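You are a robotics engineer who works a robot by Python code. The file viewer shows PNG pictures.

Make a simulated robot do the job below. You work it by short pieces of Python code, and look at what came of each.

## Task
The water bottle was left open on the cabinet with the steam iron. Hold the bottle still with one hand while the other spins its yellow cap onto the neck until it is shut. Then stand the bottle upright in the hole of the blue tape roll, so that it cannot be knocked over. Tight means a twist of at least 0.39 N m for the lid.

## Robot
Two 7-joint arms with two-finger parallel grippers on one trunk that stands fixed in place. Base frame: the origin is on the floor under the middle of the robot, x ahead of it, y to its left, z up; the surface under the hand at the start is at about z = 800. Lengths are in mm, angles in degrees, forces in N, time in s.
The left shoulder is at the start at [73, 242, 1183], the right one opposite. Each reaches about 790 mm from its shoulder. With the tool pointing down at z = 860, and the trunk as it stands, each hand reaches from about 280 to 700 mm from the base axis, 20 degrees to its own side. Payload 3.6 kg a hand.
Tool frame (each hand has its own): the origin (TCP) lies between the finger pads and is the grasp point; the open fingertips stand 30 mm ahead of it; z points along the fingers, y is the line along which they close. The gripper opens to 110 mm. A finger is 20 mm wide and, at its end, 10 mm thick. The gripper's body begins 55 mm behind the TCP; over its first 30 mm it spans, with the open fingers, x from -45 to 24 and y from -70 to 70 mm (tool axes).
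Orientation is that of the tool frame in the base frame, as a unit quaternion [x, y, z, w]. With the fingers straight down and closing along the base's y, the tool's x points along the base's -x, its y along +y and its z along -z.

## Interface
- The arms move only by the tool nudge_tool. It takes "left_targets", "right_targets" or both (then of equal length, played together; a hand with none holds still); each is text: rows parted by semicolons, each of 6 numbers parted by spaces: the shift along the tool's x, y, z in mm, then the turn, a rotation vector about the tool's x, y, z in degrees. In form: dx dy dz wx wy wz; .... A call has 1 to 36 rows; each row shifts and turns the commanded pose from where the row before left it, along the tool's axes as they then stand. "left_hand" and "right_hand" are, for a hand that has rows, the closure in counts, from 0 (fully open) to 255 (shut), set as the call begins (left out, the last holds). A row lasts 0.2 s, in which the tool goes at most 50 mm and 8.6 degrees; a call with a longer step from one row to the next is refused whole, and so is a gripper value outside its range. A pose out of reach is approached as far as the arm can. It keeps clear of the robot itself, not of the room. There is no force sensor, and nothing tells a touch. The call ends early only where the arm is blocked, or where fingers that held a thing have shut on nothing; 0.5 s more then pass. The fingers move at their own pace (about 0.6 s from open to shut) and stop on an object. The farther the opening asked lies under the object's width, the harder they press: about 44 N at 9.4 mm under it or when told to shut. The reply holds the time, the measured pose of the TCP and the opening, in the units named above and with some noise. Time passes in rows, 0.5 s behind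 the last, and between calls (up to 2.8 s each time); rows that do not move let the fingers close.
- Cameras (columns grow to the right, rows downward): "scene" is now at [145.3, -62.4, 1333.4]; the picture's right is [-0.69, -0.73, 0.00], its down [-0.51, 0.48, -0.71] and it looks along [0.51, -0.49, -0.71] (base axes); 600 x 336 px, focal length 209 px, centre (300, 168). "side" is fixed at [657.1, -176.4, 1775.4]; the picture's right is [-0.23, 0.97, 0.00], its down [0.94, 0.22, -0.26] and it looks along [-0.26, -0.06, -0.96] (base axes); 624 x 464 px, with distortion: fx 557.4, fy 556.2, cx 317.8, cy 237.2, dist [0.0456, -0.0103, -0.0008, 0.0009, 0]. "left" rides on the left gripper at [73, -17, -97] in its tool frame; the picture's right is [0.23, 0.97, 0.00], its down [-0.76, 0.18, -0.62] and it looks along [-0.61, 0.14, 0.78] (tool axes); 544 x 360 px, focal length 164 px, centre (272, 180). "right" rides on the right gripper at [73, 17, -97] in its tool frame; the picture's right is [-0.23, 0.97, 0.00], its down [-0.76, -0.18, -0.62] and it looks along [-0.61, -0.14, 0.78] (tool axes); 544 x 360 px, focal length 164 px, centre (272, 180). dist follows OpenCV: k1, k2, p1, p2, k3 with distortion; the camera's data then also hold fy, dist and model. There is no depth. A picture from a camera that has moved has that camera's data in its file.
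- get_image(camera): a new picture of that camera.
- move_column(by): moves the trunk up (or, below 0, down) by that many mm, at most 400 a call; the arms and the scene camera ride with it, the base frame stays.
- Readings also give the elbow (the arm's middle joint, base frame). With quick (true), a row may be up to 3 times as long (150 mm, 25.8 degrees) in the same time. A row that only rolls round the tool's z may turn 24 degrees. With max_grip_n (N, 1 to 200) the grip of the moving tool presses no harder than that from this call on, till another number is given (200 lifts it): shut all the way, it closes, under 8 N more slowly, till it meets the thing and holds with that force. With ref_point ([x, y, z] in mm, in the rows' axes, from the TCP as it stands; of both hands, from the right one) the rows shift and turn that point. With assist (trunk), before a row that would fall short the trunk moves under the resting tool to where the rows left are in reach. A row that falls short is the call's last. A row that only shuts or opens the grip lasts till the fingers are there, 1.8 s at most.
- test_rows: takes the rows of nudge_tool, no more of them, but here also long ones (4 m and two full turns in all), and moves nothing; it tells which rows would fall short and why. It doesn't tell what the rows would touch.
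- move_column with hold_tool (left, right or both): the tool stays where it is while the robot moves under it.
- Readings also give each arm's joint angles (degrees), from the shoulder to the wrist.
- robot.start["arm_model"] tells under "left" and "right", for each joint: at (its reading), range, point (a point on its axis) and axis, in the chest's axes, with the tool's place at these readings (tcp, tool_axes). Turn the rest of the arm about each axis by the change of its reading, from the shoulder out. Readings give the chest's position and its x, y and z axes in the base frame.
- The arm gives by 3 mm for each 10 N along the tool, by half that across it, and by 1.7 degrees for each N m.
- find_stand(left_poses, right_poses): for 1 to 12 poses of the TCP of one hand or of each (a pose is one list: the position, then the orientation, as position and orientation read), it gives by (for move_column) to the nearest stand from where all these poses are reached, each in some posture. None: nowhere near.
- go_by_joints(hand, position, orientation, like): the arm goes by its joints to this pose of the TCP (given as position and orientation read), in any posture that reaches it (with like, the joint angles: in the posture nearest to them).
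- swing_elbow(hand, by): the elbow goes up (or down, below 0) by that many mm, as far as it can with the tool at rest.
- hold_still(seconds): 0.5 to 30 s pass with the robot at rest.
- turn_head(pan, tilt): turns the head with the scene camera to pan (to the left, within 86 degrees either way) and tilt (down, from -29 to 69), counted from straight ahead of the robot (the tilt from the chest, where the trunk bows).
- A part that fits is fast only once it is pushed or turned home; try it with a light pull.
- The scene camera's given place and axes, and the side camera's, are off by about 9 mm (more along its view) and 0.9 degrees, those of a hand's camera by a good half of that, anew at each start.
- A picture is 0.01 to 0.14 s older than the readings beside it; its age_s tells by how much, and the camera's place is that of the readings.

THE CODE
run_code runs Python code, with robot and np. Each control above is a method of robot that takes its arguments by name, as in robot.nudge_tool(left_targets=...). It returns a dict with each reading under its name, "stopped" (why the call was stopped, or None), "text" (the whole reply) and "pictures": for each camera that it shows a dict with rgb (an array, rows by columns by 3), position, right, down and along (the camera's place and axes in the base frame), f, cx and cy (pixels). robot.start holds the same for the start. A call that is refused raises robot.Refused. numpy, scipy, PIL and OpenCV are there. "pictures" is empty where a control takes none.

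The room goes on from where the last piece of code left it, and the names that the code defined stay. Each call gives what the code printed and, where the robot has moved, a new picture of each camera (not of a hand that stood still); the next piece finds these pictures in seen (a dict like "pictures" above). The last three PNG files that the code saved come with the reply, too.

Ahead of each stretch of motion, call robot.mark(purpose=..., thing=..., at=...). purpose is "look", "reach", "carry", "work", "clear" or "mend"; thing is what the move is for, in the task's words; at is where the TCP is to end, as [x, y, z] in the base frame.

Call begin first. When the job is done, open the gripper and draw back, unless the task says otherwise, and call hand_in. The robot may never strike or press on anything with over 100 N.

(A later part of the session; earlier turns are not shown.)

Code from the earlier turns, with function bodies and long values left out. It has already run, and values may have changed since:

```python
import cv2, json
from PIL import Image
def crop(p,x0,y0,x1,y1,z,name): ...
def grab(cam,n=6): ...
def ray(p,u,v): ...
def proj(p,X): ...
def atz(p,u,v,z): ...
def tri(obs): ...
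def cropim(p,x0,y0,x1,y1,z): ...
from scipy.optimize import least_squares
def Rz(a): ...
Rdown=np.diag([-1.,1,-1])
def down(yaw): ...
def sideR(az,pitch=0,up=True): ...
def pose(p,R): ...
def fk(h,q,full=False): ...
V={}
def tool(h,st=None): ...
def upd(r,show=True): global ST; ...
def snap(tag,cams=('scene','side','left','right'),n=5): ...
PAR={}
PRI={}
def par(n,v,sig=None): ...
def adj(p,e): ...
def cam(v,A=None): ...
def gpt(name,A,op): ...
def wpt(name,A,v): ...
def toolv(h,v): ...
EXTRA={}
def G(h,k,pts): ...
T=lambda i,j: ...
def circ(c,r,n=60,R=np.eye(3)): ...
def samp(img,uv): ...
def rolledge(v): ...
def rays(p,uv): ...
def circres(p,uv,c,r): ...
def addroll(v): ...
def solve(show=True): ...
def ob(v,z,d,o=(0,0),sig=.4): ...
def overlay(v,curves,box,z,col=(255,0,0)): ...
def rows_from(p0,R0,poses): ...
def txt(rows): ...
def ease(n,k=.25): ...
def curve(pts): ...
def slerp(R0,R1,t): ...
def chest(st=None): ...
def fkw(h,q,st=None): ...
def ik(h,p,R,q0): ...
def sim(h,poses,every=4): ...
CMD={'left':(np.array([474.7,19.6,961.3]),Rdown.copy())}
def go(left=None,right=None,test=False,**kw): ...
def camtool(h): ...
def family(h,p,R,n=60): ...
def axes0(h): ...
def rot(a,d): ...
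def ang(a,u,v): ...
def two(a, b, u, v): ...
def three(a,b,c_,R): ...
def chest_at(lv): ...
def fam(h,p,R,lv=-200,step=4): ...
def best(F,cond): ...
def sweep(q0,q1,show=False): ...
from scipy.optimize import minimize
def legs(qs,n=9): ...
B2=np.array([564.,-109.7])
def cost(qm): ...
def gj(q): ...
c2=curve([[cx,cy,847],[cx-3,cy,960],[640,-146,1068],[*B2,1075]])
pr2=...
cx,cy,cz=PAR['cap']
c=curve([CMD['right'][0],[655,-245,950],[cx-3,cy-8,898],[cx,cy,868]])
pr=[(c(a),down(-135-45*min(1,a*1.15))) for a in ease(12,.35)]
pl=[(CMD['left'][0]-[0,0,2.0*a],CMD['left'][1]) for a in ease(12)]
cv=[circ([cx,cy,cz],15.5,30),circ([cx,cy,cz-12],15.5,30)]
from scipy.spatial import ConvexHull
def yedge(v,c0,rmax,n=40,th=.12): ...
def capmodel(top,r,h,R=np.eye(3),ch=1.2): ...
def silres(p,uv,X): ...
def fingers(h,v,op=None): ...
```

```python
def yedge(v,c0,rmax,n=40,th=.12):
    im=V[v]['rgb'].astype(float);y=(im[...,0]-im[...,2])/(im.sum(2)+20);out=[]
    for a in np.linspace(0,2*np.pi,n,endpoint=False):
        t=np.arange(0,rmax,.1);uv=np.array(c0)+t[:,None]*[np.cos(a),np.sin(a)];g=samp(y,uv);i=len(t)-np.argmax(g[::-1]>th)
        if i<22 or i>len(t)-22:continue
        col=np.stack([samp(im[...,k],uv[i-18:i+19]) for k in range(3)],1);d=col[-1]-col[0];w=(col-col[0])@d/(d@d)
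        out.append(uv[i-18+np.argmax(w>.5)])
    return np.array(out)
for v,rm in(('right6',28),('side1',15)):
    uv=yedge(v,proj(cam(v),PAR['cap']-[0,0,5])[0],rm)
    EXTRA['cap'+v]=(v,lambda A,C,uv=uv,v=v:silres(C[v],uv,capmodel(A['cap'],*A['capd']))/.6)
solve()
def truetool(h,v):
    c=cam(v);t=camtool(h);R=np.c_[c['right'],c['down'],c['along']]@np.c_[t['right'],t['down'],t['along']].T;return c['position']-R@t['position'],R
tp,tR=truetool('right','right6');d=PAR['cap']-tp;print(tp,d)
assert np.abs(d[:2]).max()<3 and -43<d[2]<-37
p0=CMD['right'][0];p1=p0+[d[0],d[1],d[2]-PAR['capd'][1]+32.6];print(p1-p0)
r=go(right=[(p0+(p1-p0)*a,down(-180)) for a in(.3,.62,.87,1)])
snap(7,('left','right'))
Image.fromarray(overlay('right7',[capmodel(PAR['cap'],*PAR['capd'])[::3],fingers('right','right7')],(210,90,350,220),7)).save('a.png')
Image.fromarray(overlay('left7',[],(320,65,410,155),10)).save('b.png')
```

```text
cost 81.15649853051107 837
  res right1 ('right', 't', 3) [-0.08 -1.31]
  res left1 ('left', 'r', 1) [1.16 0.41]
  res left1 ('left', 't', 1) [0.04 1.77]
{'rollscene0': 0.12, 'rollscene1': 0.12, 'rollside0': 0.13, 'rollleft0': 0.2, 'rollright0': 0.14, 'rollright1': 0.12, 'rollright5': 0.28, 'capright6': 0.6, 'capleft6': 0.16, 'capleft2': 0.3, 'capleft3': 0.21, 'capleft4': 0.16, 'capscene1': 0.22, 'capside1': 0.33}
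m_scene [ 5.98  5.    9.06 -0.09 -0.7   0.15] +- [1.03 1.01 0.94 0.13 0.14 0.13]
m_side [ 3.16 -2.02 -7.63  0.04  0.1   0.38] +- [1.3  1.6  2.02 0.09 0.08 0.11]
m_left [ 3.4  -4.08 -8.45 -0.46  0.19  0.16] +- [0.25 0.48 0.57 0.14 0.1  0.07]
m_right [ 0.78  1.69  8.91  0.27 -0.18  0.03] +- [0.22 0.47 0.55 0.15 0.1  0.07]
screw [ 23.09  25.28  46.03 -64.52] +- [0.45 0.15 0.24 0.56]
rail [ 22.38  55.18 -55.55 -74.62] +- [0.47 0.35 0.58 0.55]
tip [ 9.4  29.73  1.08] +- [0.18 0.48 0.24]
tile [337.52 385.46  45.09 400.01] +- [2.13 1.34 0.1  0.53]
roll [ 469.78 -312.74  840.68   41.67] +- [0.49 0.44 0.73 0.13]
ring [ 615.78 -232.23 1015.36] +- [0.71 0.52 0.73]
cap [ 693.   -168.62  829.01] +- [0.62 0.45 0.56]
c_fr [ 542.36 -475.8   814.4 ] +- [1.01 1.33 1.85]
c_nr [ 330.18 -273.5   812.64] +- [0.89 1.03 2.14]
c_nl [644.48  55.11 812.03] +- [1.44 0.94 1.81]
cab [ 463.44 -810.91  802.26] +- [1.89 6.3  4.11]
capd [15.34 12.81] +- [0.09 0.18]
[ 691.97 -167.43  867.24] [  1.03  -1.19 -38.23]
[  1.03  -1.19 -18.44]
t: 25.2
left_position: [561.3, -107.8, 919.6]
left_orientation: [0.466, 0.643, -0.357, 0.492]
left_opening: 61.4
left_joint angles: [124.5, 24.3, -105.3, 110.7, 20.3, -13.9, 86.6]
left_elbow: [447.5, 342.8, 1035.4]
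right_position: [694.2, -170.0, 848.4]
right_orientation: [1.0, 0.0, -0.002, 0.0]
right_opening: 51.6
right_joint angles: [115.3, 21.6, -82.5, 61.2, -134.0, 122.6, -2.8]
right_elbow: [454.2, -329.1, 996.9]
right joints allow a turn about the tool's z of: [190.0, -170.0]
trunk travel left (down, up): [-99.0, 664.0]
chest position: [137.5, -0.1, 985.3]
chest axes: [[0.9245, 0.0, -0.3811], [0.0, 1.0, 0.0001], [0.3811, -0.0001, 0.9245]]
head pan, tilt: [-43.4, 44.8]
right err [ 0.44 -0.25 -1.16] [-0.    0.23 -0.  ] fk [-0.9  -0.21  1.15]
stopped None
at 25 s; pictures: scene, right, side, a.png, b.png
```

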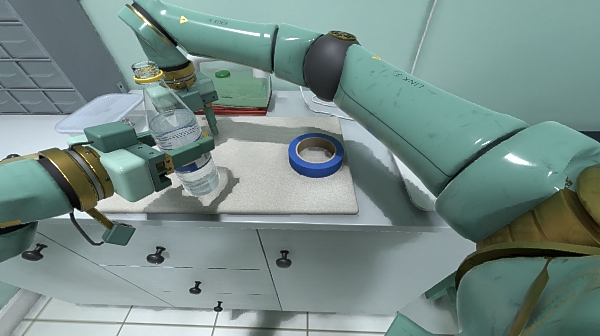

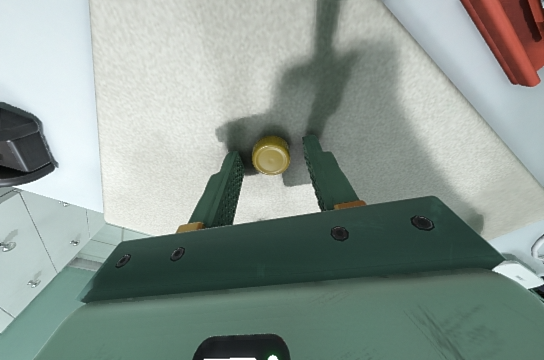

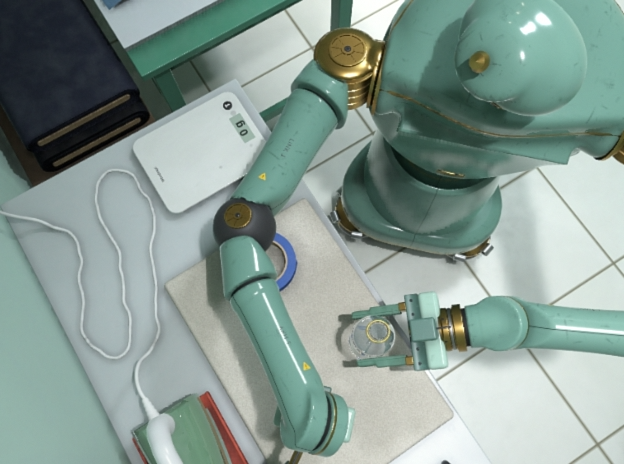

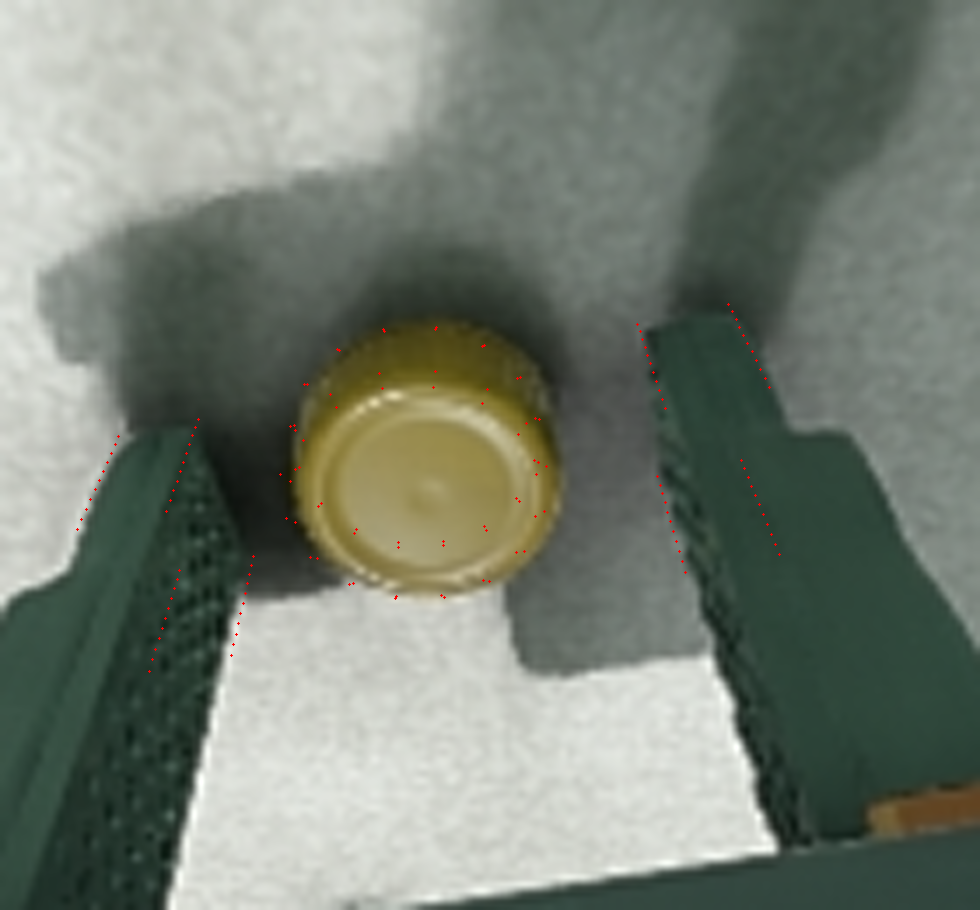

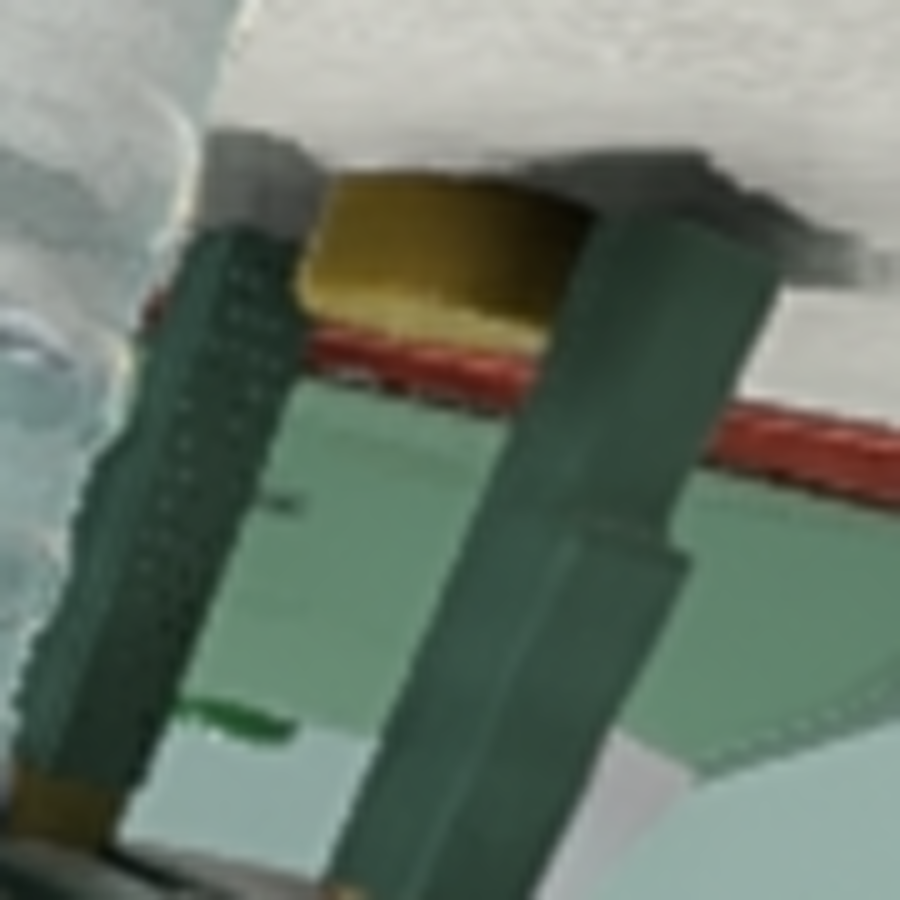

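```python
def capintool(v,show=True,mask=None):
    ct=camtool('right');uv=yedge(v,proj(ct,np.array([0,0,25.]))[0],30,60)
    if mask is not None:uv=uv[mask(uv)]
    o=least_squares(lambda x:silres(ct,uv,capmodel(x,*PAR['capd'],Rdown)),[0,0,20.],loss='soft_l1',f_scale=.4)
    o2=least_squares(lambda x:silres(ct,uv,capmodel(np.r_[x,19.7],*PAR['capd'],Rdown)),[0,0.],loss='soft_l1',f_scale=.4)
    if show:print('cap top in tool',o.x,np.std(o.fun),'| z fixed',o2.x,np.std(o2.fun))
    return o.x
capintool('right7')
p1=CMD['right'][0]-[0,0,.5]
r=go(right=[(p1,down(-180))]*5,right_hand=255,max_grip_n=40)
snap(8,('left','right'));capintool('right8')
Image.fromarray(np.hstack([overlay('right8',[],(220,100,320,200),7),overlay('left8',[],(330,65,400,135),10)])).save('a.png')
```

```text
cap top in tool [-0.4  -0.53 20.61] 0.820625863062429 | z fixed [ 0.07 -0.41] 0.8269903735502437
t: 26.8
left_position: [561.3, -107.7, 919.5]
left_orientation: [0.467, 0.643, -0.357, 0.492]
left_opening: 61.4
left_joint angles: [124.4, 24.3, -105.3, 110.7, 20.3, -13.9, 86.6]
left_elbow: [444.3, 343.1, 1030.4]
right_position: [693.4, -168.7, 849.8]
right_orientation: [1.0, 0.0, -0.003, 0.0]
right_opening: 30.2
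right_joint angles: [115.3, 21.5, -82.6, 61.2, -133.9, 122.6, -2.7]
right_elbow: [455.0, -329.4, 996.1]
right joints allow a turn about the tool's z of: [190.0, -170.0]
trunk travel left (down, up): [-99.0, 664.0]
chest position: [137.4, 0.0, 985.4]
chest axes: [[0.9246, 0.0, -0.3809], [0.0, 1.0, 0.0], [0.3809, 0.0, 0.9246]]
head pan, tilt: [-43.4, 44.8]
right err [-0.36  1.05  0.74] [-0.    0.34 -0.  ] fk [-1.37  0.83  1.42]
stopped None
cap top in tool [-1.04 -0.33 23.92] 0.8929728851985068 | z fixed [0.78 0.23] 0.9751180480045429
at 27 s; pictures: scene, right, side, a.png
```

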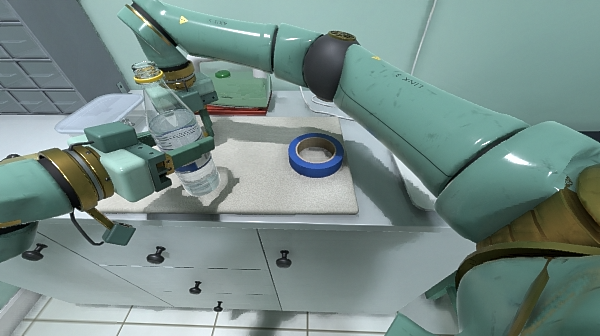

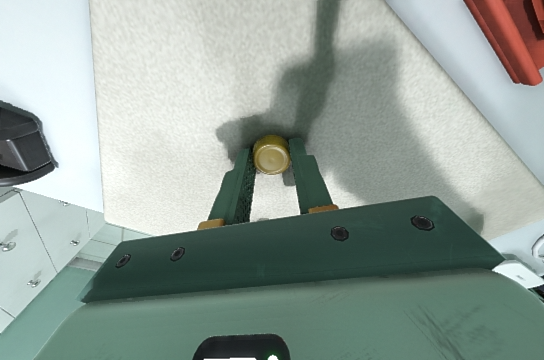

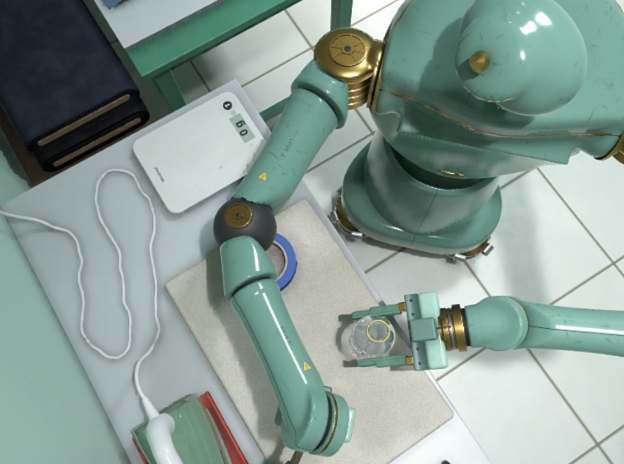

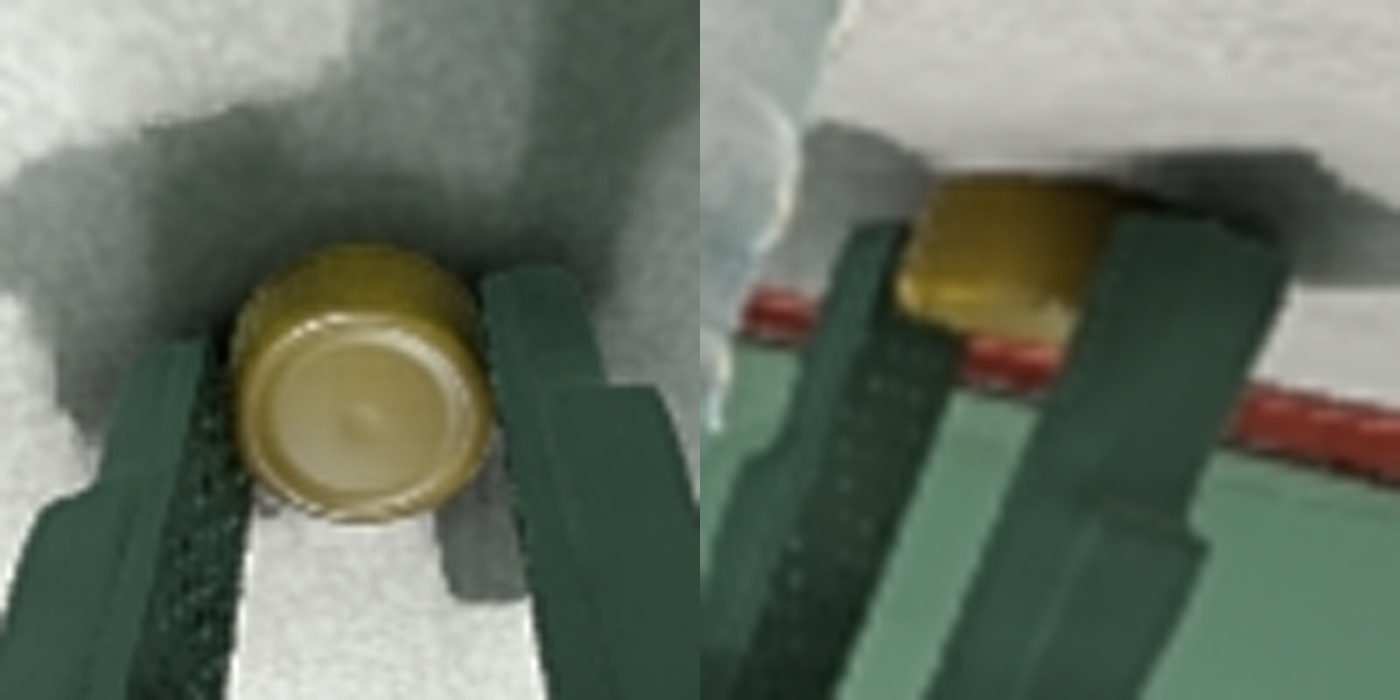

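```python
snap(8,('scene','side'))
def ringfit(v,c0):
    im=V[v]['rgb'].astype(float);y=im[...,0]+im[...,1]-2*im[...,2];a=np.linspace(0,2*np.pi,72,endpoint=False);u=np.c_[np.cos(a),np.sin(a)]
    o=minimize(lambda x:-samp(y,x[:2]+x[2]*u).mean(),np.r_[c0,11],method='Nelder-Mead',options=dict(initial_simplex=np.r_[c0,11]+np.vstack([np.zeros(3),np.eye(3)])));return o.x
a0=ringfit('side1',[282,348.6]);a8=ringfit('side8',[378.6,330.5]);print(a0,a8)
N=atz(cam('side8'),*a8[:2],PAR['ring'][2]);print(N,atz(cam('side1'),*a0[:2],PAR['ring'][2]),PAR['ring'])
Image.fromarray(overlay('scene5',[circ(N,16,30),circ(N+[0,0,14],12.5,30)],(115,45,185,105),12)).save('c.png')
p0=CMD['right'][0];pH=np.r_[N[:2],1073]
c2=curve([p0,p0+[-1,0,60],p0+[-18,7,170],[632,-140,1080],pH+[22,-10,9],pH])
u=ease(24,.25);ur=np.r_[0,ease(23,.08)]
pr=[(c2(a),down(-180+168*b)) for a,b in zip(u,ur)]
rw=rows_from(*CMD['right'],pr);print(np.linalg.norm(rw[:,3:],axis=1).max());print(np.array([np.r_[p,np.linalg.norm(p[:2]-N[:2])] for p,_ in pr]).round())
robot.mark(purpose='carry',thing='yellow cap',at=[round(N[0]),round(N[1]),1053])
r=go(right=pr)
snap(9)
cv=[circ(N,16,30),circ(N+[0,0,14],12.5,30)]
Image.fromarray(overlay('right9',cv,(220,95,320,195),9)).save('a.png')
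Image.fromarray(overlay('scene9',cv,(100,15,190,105),10)).save('b.png')
```

```text
[281.92 348.68  11.2 ] [378.32 331.31  10.83]
[ 563.72 -110.15 1015.36] [ 615.87 -232.56 1015.36] [ 615.78 -232.23 1015.36]
7.716
[[ 694. -170.  853.  143.]
 [ 694. -170.  860.  143.]
 [ 694. -170.  869.  143.]
 [ 693. -170.  881.  143.]
 [ 693. -170.  896.  142.]
 [ 693. -170.  913.  142.]
 [ 692. -169.  929.  141.]
 [ 690. -169.  946.  139.]
 [ 688. -168.  963.  137.]
 [ 685. -167.  980.  134.]
 [ 682. -165.  996.  130.]
 [ 678. -164. 1012.  126.]
 [ 673. -162. 1026.  121.]
 [ 666. -158. 1043.  113.]
 [ 657. -153. 1059.  103.]
 [ 646. -147. 1072.   91.]
 [ 635. -141. 1079.   78.]
 [ 622. -135. 1081.   63.]
 [ 606. -129. 1082.   46.]
 [ 591. -123. 1082.   30.]
 [ 581. -118. 1081.   19.]
 [ 573. -114. 1078.   10.]
 [ 567. -112. 1075.    4.]
 [ 564. -110. 1073.    0.]]
t: 32.1
left_position: [561.2, -107.8, 919.5]
left_orientation: [0.466, 0.643, -0.358, 0.491]
left_opening: 61.4
left_joint angles: [124.6, 24.3, -105.3, 110.7, 20.4, -13.9, 86.6]
left_elbow: [447.6, 343.0, 1030.9]
right_position: [562.7, -110.2, 1073.3]
right_orientation: [0.102, 0.995, -0.002, 0.001]
right_opening: 30.2
right_joint angles: [152.5, 20.2, -98.2, 73.9, -105.3, 134.7, -162.4]
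right_elbow: [388.8, -321.3, 1167.6]
right joints allow a turn about the tool's z of: [350.0, -10.0]
trunk travel left (down, up): [-99.0, 664.0]
chest position: [137.8, -0.4, 984.7]
chest axes: [[0.9243, 0.0, -0.3817], [0.0, 1.0, 0.0], [0.3817, 0.0, 0.9243]]
head pan, tilt: [-43.4, 44.8]
right err [-1.02 -0.05  0.3 ] [-0.24 -0.09  0.29] fk [-1.86 -0.72  1.44]
stopped None
at 32 s; pictures: scene, right, side, c.png, a.png, b.png
```

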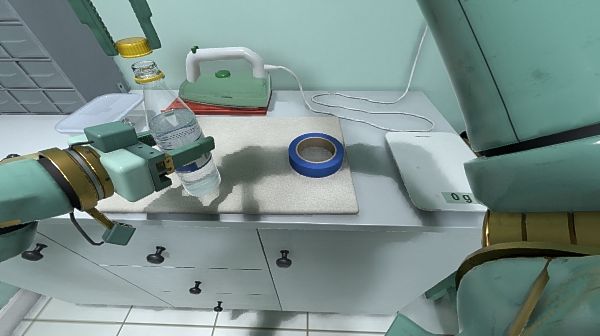

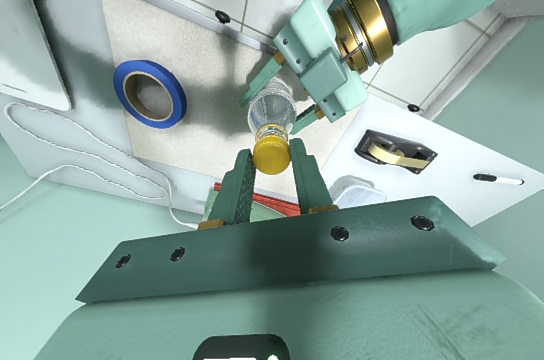

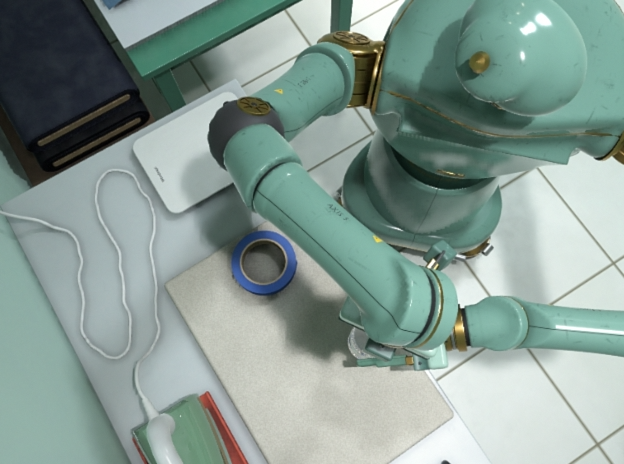

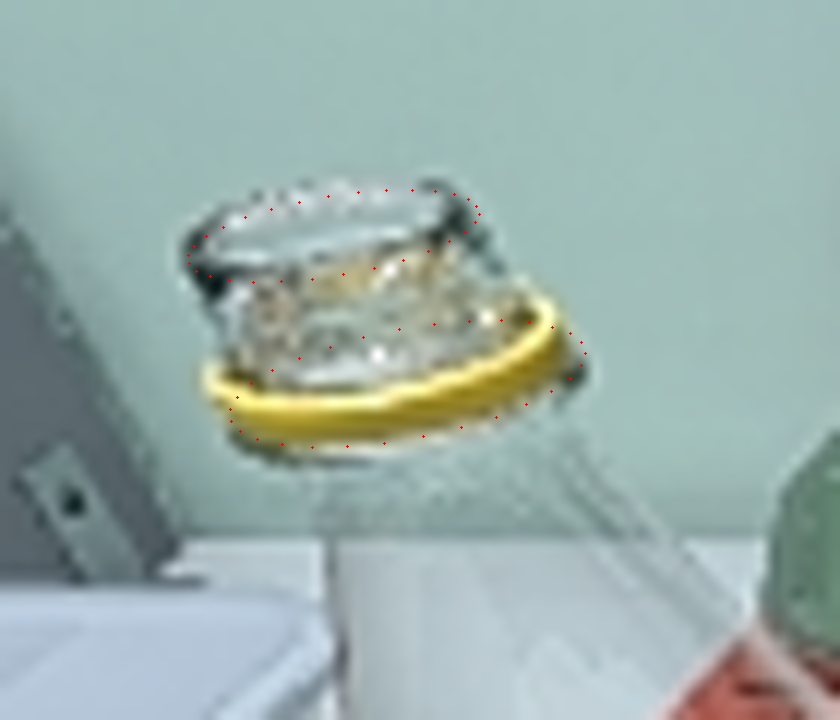

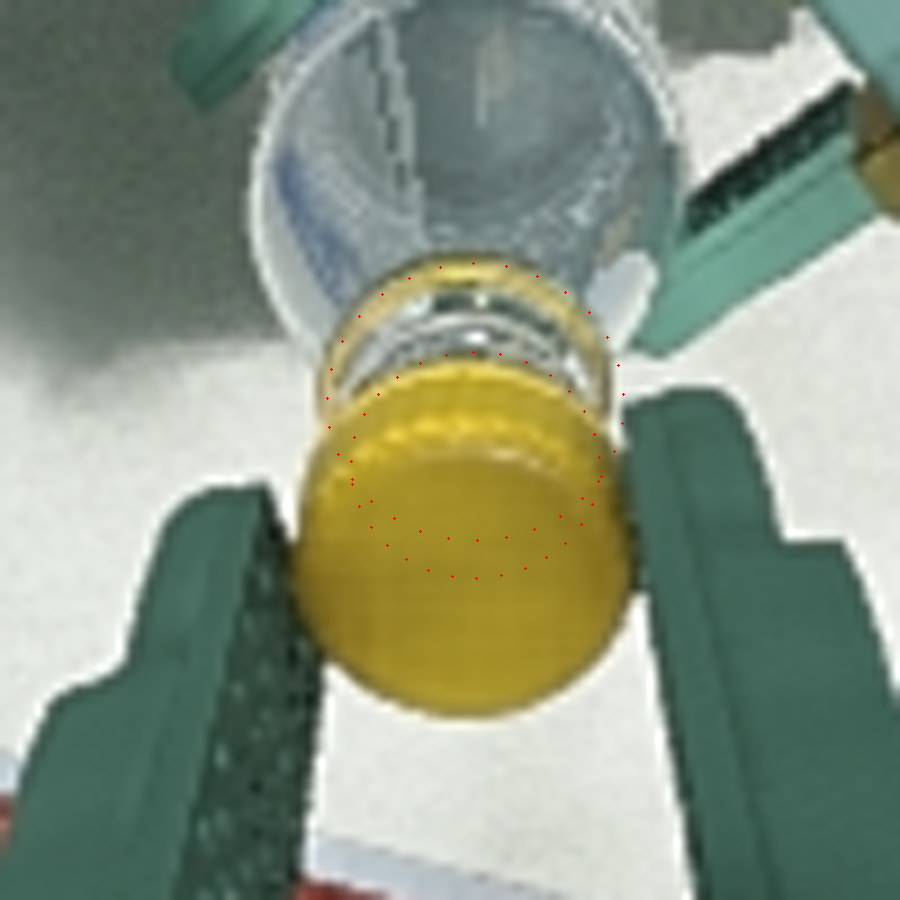

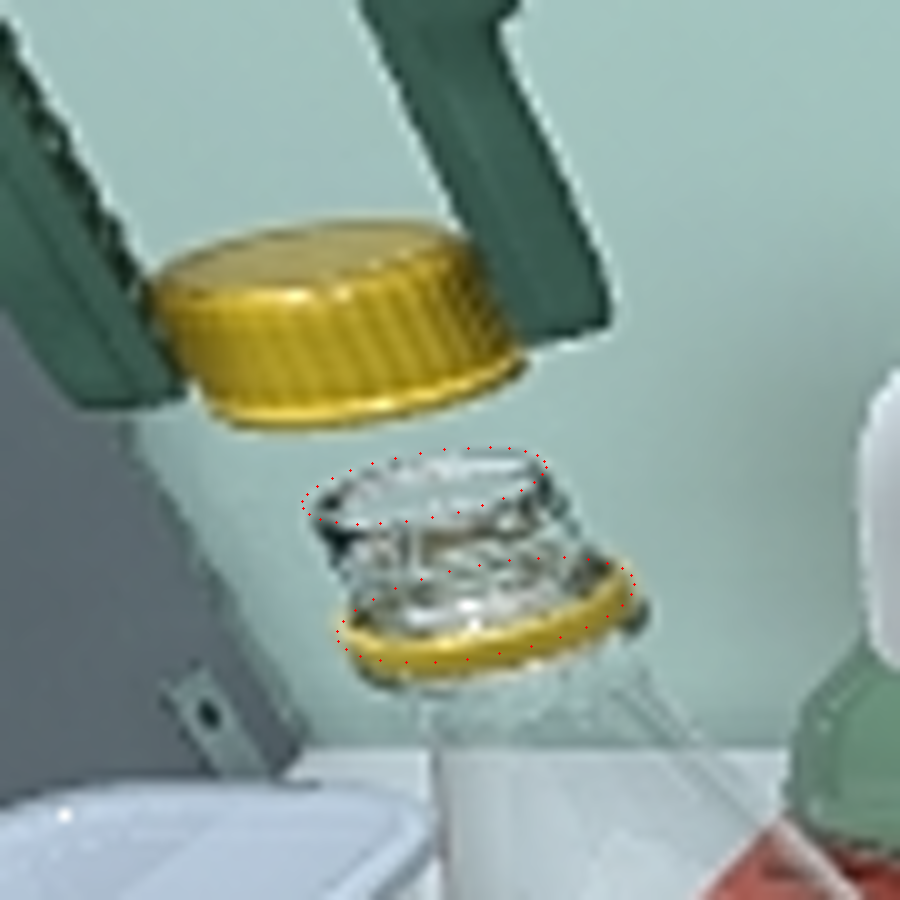

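```python
def guided(v,p,X,rng_=2.5,step=1.5):
    im=V[v]['rgb'].astype(float);y=im[...,0]-im[...,2];uv=proj(p,X);Hh=uv[ConvexHull(uv).vertices];Hh=np.vstack([Hh,Hh[:1]])
    d=np.r_[0,np.cumsum(np.linalg.norm(np.diff(Hh,axis=0),axis=1))];f=lambda s:np.c_[np.interp(s%d[-1],d,Hh[:,0]),np.interp(s%d[-1],d,Hh[:,1])]
    s_=np.arange(0,d[-1],step);c=f(s_);tg=f(s_+.7)-f(s_-.7);n=np.c_[tg[:,1],-tg[:,0]];n/=np.linalg.norm(n,axis=1)[:,None];t=np.arange(-rng_,rng_,.05);out=[];nn=[]
    for a,b in zip(c,n):
        g=samp(y,a+(t[:,None]-.6)*b)-samp(y,a+(t[:,None]+.6)*b)
        if g.max()<18:continue
        w=np.maximum(0,g-.6*g.max());out.append(a+b*(w@t)/w.sum());nn.append(b)
    return np.array(out),np.array(nn)
def ringmodel(c,r,h): return np.vstack([circ(c+[0,0,h/2],r-.2,48),circ(c-[0,0,h/2],r,48)])
def relfit(tag,x0=None,ringd=None):
    cs,cr=cam('scene'+tag),cam('right'+tag);tp,tR=truetool('right','right'+tag)
    x=np.r_[tp+tR@[.4,0,20.3],N,15.4,3.5,0,0,0] if x0 is None else x0
    for it in range(3):
        C=lambda x:(adj(cs,np.r_[x[8:11],0,0,0]),cr);E=[]
        for k,v in enumerate(('scene'+tag,'right'+tag)):
            p=C(x)[k];uv,n=guided(v,p,capmodel(x[:3],*PAR['capd']));m=np.abs(n[:,1])>.5;E.append((k,0,uv[m]))
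            uv,n=guided(v,p,ringmodel(x[3:6],*x[6:8]));m=n[:,1]>-.3 if k==0 else n[:,1]<-.05;E.append((k,1,uv[m]))
        def f(x):
            c=C(x);M=(capmodel(x[:3],*PAR['capd']),ringmodel(x[3:6],*x[6:8]))
            return np.concatenate([silres(c[k],uv,M[j])/.4 for k,j,uv in E]+[x[8:]/1.5,(x[6:8]-[15.4,3.5])/[.5,1],(tR.T@(x[:3]-tp)-[.4,0,20.3])/[1,.5,.7]])
        o=least_squares(f,x,loss='soft_l1');x=o.x
    print('cap top',x[:3],'in tool',tR.T@(x[:3]-tp),'ring',x[3:8],'scene shift',x[8:],'rms',np.std(o.fun));print('ring-cap',x[3:6]-x[:3])
    ims=[]
    for k,(v,box,z) in enumerate((('scene'+tag,(105,25,175,95),10),('right'+tag,(237,112,307,182),10))):
        im=cropim(V[v],*box,z).copy()
        for kk,j,uv in E:
            if kk==k:
                for u_ in (uv-box[:2])*z:cv2.circle(im,(int(u_[0]),int(u_[1])),2,(0,0,255),-1)
        for u_ in (proj(C(x)[k],np.vstack([capmodel(x[:3],*PAR['capd']),ringmodel(x[3:6],*x[6:8]),circ(x[3:6]+[0,0,14],12.5)]))-box[:2])*z:cv2.circle(im,(int(u_[0]),int(u_[1])),1,(255,0,0),-1)
        ims.append(im)
    Image.fromarray(np.hstack(ims)).save('a.png');return x
x9=relfit('9')
```

```text
cap top [ 562.53 -110.62 1052.07] in tool [-0.08 -0.08 21.22] ring [ 563.83 -111.19 1014.11   15.99    3.57] scene shift [ 3.24  1.97 -1.97] rms 0.6690496425771374
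ring-cap [  1.3   -0.56 -37.96]
at 32 s; pictures: a.png
```

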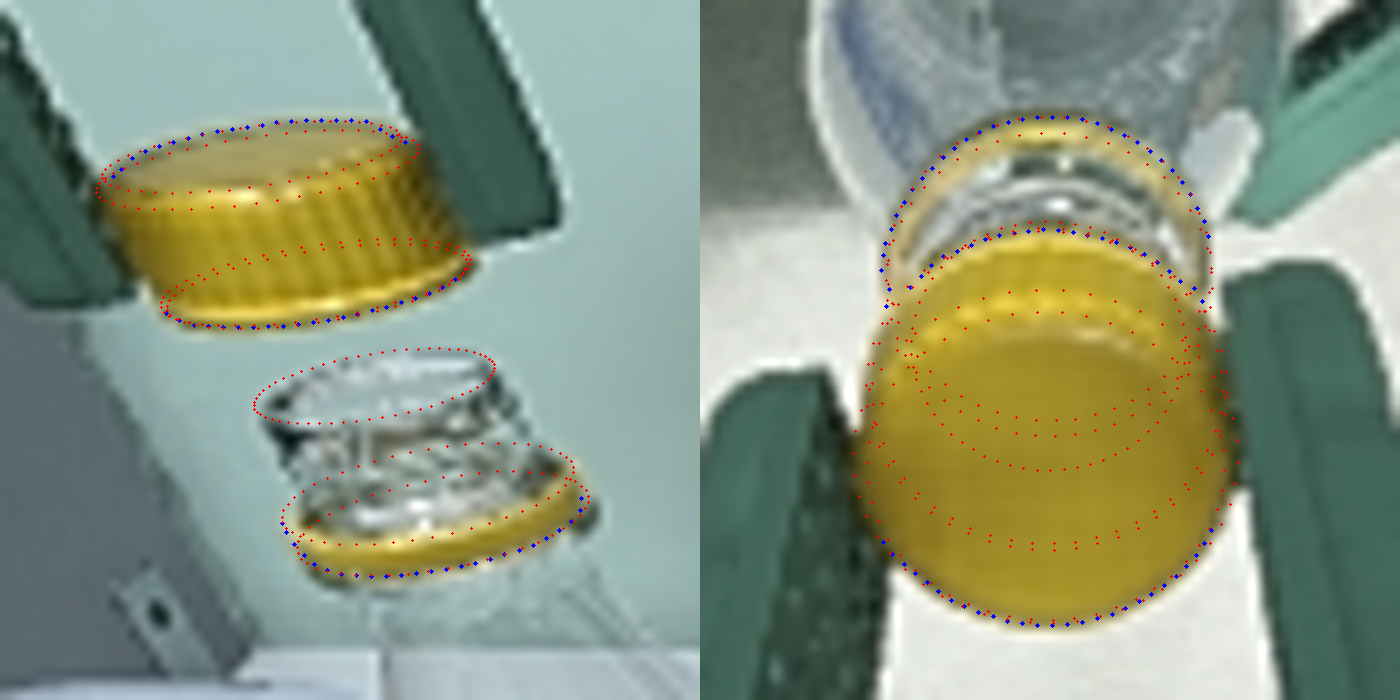

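```python
p0,R0=CMD['right']
pr=[(p0+[1.1,-.6,-dz],R0) for dz in(4,8,11,13.5,16,18,20)]
r=go(right=pr)
snap(10)
Image.fromarray(np.hstack([overlay('scene10',[],(110,35,180,105),10),overlay('right10',[],(237,112,307,182),10)])).save('a.png')
def scenefit(tag,dz,name='b.png'):
    v='scene'+tag;p=adj(cam('scene9'),np.r_[x9[8:11],0,0,0]);c=np.r_[x9[3:5],x9[2]-dz];ld=c-p['position'];ld[2]=0;ld/=np.linalg.norm(ld);lat=np.cross([0,0,1],ld);x=np.zeros(2)
    for it in range(4):
        M=lambda x:capmodel(c+x[0]*lat+[0,0,x[1]],*PAR['capd'])
        uv,n=guided(v,p,M(x));uv=uv[n[:,1]<-.5]
        o=least_squares(lambda x:np.r_[silres(p,uv,M(x))/.4,x[0]/2],x,loss='soft_l1');x=o.x
    print('cap lateral',x[0],'top above ring centre',c[2]+x[1]-x9[5],'n',len(uv),np.std(o.fun));return c[2]+x[1]-x9[5]
scenefit('10',18)
```

```text
t: 33.8
left_position: [561.0, -107.8, 919.5]
left_orientation: [0.466, 0.644, -0.357, 0.491]
left_opening: 61.4
left_joint angles: [124.6, 24.2, -105.4, 110.7, 20.4, -13.8, 86.6]
left_elbow: [447.6, 343.0, 1030.9]
right_position: [563.8, -110.9, 1055.8]
right_orientation: [0.103, 0.995, 0.0, 0.0]
right_opening: 30.2
right_joint angles: [150.1, 21.7, -96.9, 77.2, -105.4, 132.1, -158.8]
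right_elbow: [396.2, -329.8, 1158.9]
right joints allow a turn about the tool's z of: [350.0, -10.0]
trunk travel left (down, up): [-99.0, 664.0]
chest position: [137.4, -0.5, 984.7]
chest axes: [[0.9245, 0.0, -0.3813], [0.0, 1.0, 0.0], [0.3813, 0.0, 0.9245]]
head pan, tilt: [-43.4, 44.8]
right err [-1.02 -0.15  2.8 ] [0.   0.   0.18] fk [-2.45 -0.7   3.72]
stopped None
cap lateral -0.08424814222707087 top above ring centre 19.73654128365399 n 21 0.3641366070912968
at 34 s; pictures: scene, right, side, a.png
```

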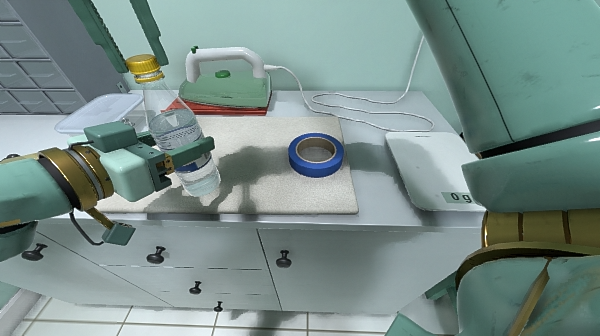

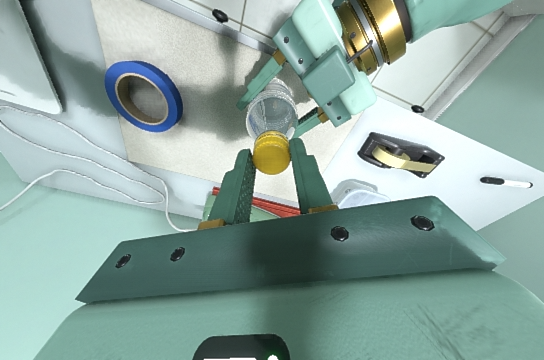

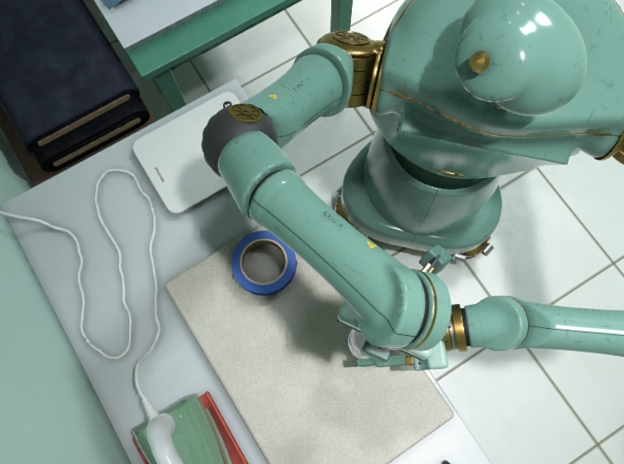

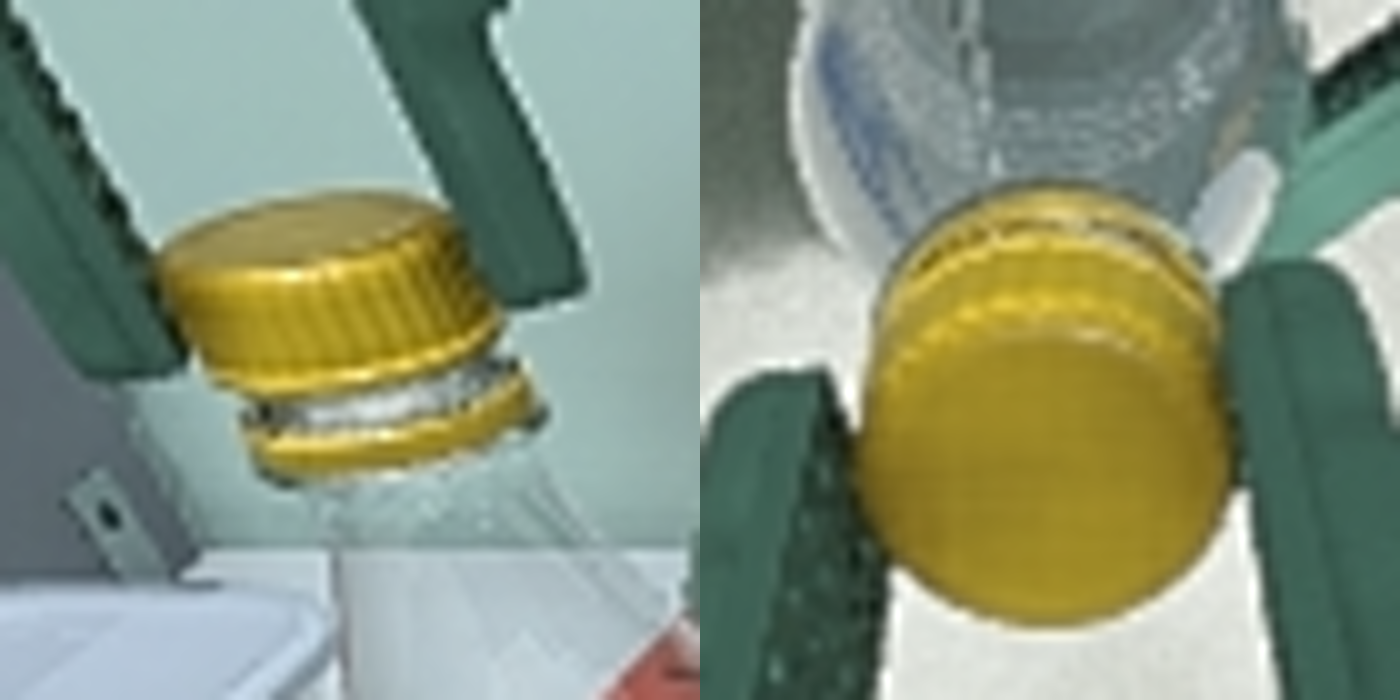

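```python
def yaw(h='right'):
    R=tool(h)[1];return np.degrees(np.arctan2(-R[1,0],-R[0,0]))
YAW=-12.
def turn(deg,dz,step=20,**kw):
    global YAW
    n=int(np.ceil(abs(deg)/step));p0=CMD['right'][0]
    try: r=go(right=[(p0-[0,0,dz*(i+1)/n],down(YAW-deg*(i+1)/n)) for i in range(n)],**kw)
    except robot.Refused as e:
        print('refused',e);a=8*np.sign(deg)
        r=go(right=[(p0-[0,0,dz],down(YAW-a-(deg-a)*i/n)) for i in range(n+1)],**kw)
    if r is not None:YAW-=deg
    print('yaw cmd',YAW,'lag',(yaw()-YAW+180)%360-180);return r
def look(tag,dz):
    snap(tag,('scene','left','right'));t=str(tag)
    Image.fromarray(np.hstack([overlay('scene'+t,[],(110,35,180,105),8),overlay('right'+t,[],(237,112,307,182),8),overlay('left'+t,[],(205,95,345,235),4)])).save('a.png')
    try:scenefit(t,dz)
    except Exception as e:print(e)
robot.mark(purpose='work',thing='yellow cap',at=[564,-111,1051])
r=turn(180,1.5)
look(11,19.5)
```

```text
t: 36.0
left_position: [562.2, -106.6, 918.8]
left_orientation: [0.466, 0.643, -0.357, 0.492]
left_opening: 61.4
left_joint angles: [124.6, 24.3, -105.3, 110.7, 20.4, -13.8, 86.6]
left_elbow: [447.6, 343.0, 1030.9]
right_position: [563.7, -110.8, 1052.8]
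right_orientation: [0.995, -0.102, -0.002, 0.0]
right_opening: 30.2
right_joint angles: [141.4, 21.8, -83.3, 77.3, -124.4, 146.2, 15.0]
right_elbow: [417.0, -332.5, 1125.6]
right joints allow a turn about the tool's z of: [170.0, -190.0]
trunk travel left (down, up): [-99.0, 664.0]
chest position: [137.4, -0.4, 984.6]
chest axes: [[0.9244, 0.0, -0.3814], [0.0, 1.0, -0.0001], [0.3814, 0.0001, 0.9244]]
head pan, tilt: [-43.4, 44.8]
right err [-1.12 -0.05  1.3 ] [0.02 0.23 0.29] fk [-1.88 -0.49  3.13]
stopped None
yaw cmd -192.0 lag 0.2937709191172644
cap lateral 0.21542232316905566 top above ring centre 17.38138681144858 n 21 0.4793831840220585
at 36 s; pictures: scene, right, side, a.png
```

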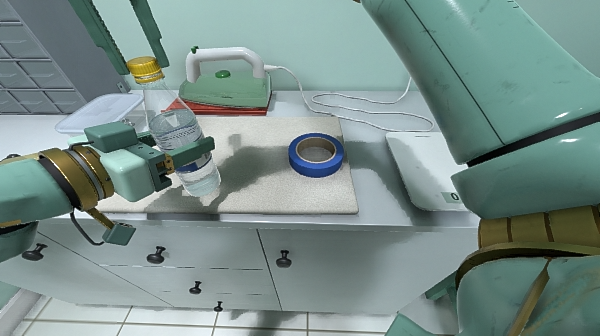

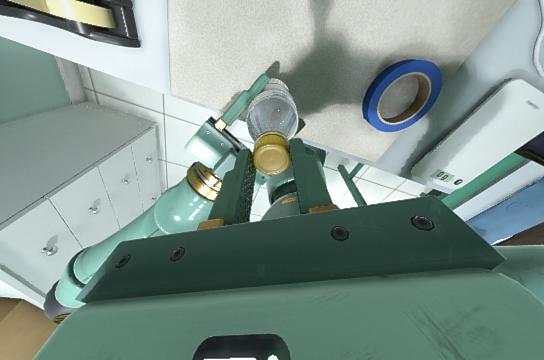

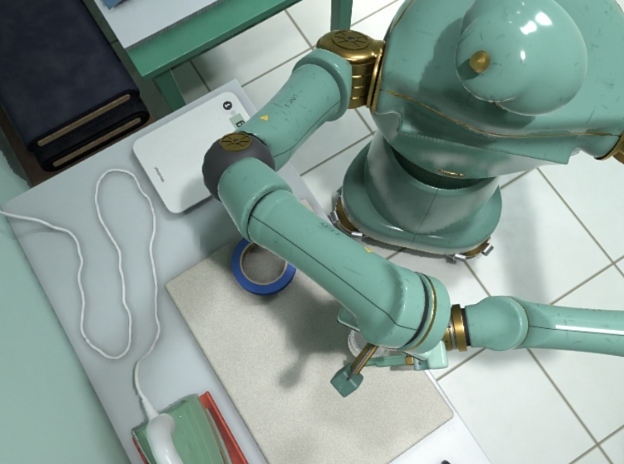

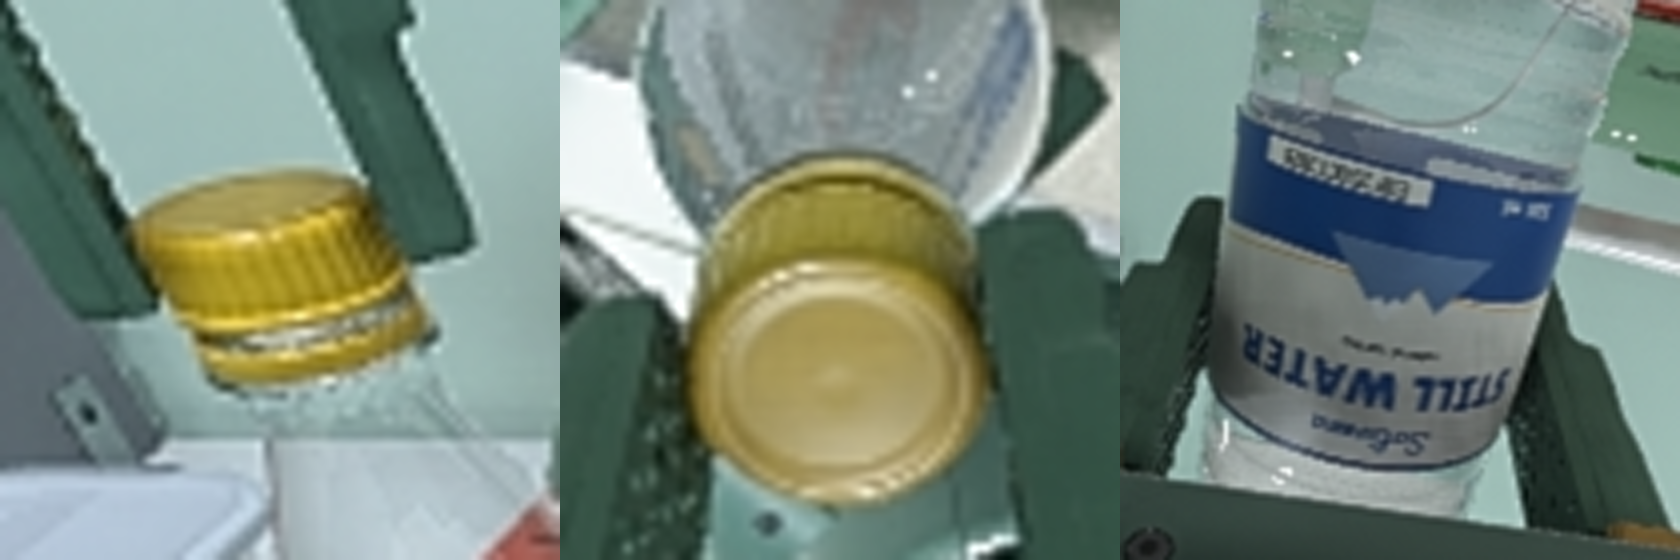

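```python
r=turn(90,1.2)
lag=(yaw()-YAW+180)%360-180
if r is not None and r['stopped'] is None and lag<.6:
    r=turn(66,.8,17)
look(12,22.3)
```

```text
t: 37.3
left_position: [562.1, -106.5, 918.9]
left_orientation: [0.473, 0.638, -0.363, 0.487]
left_opening: 61.4
left_joint angles: [124.7, 24.3, -105.8, 109.9, 19.8, -11.5, 85.8]
left_elbow: [442.4, 344.8, 1033.0]
right_position: [563.6, -110.3, 1052.7]
right_orientation: [-0.64, 0.769, 0.001, -0.001]
right_opening: 30.2
right_joint angles: [140.6, 21.9, -82.5, 77.9, -125.5, 146.7, 104.0]
right_elbow: [418.1, -330.2, 1124.1]
right joints allow a turn about the tool's z of: [80.0, -280.0]
trunk travel left (down, up): [-99.0, 664.0]
chest position: [138.2, -0.6, 985.6]
chest axes: [[0.9249, 0.0, -0.3803], [-0.0001, 1.0, -0.0001], [0.3803, 0.0001, 0.9249]]
head pan, tilt: [-43.4, 44.8]
right err [-1.22  0.45  2.4 ] [0.02 0.16 1.54] fk [-1.36 -0.55  2.84]
stopped None
yaw cmd -282.0 lag 1.5378384633299902
cap lateral 0.4423443189717876 top above ring centre 16.02969118871613 n 5 0.4288188650294074
at 37 s; pictures: scene, right, side, a.png
```

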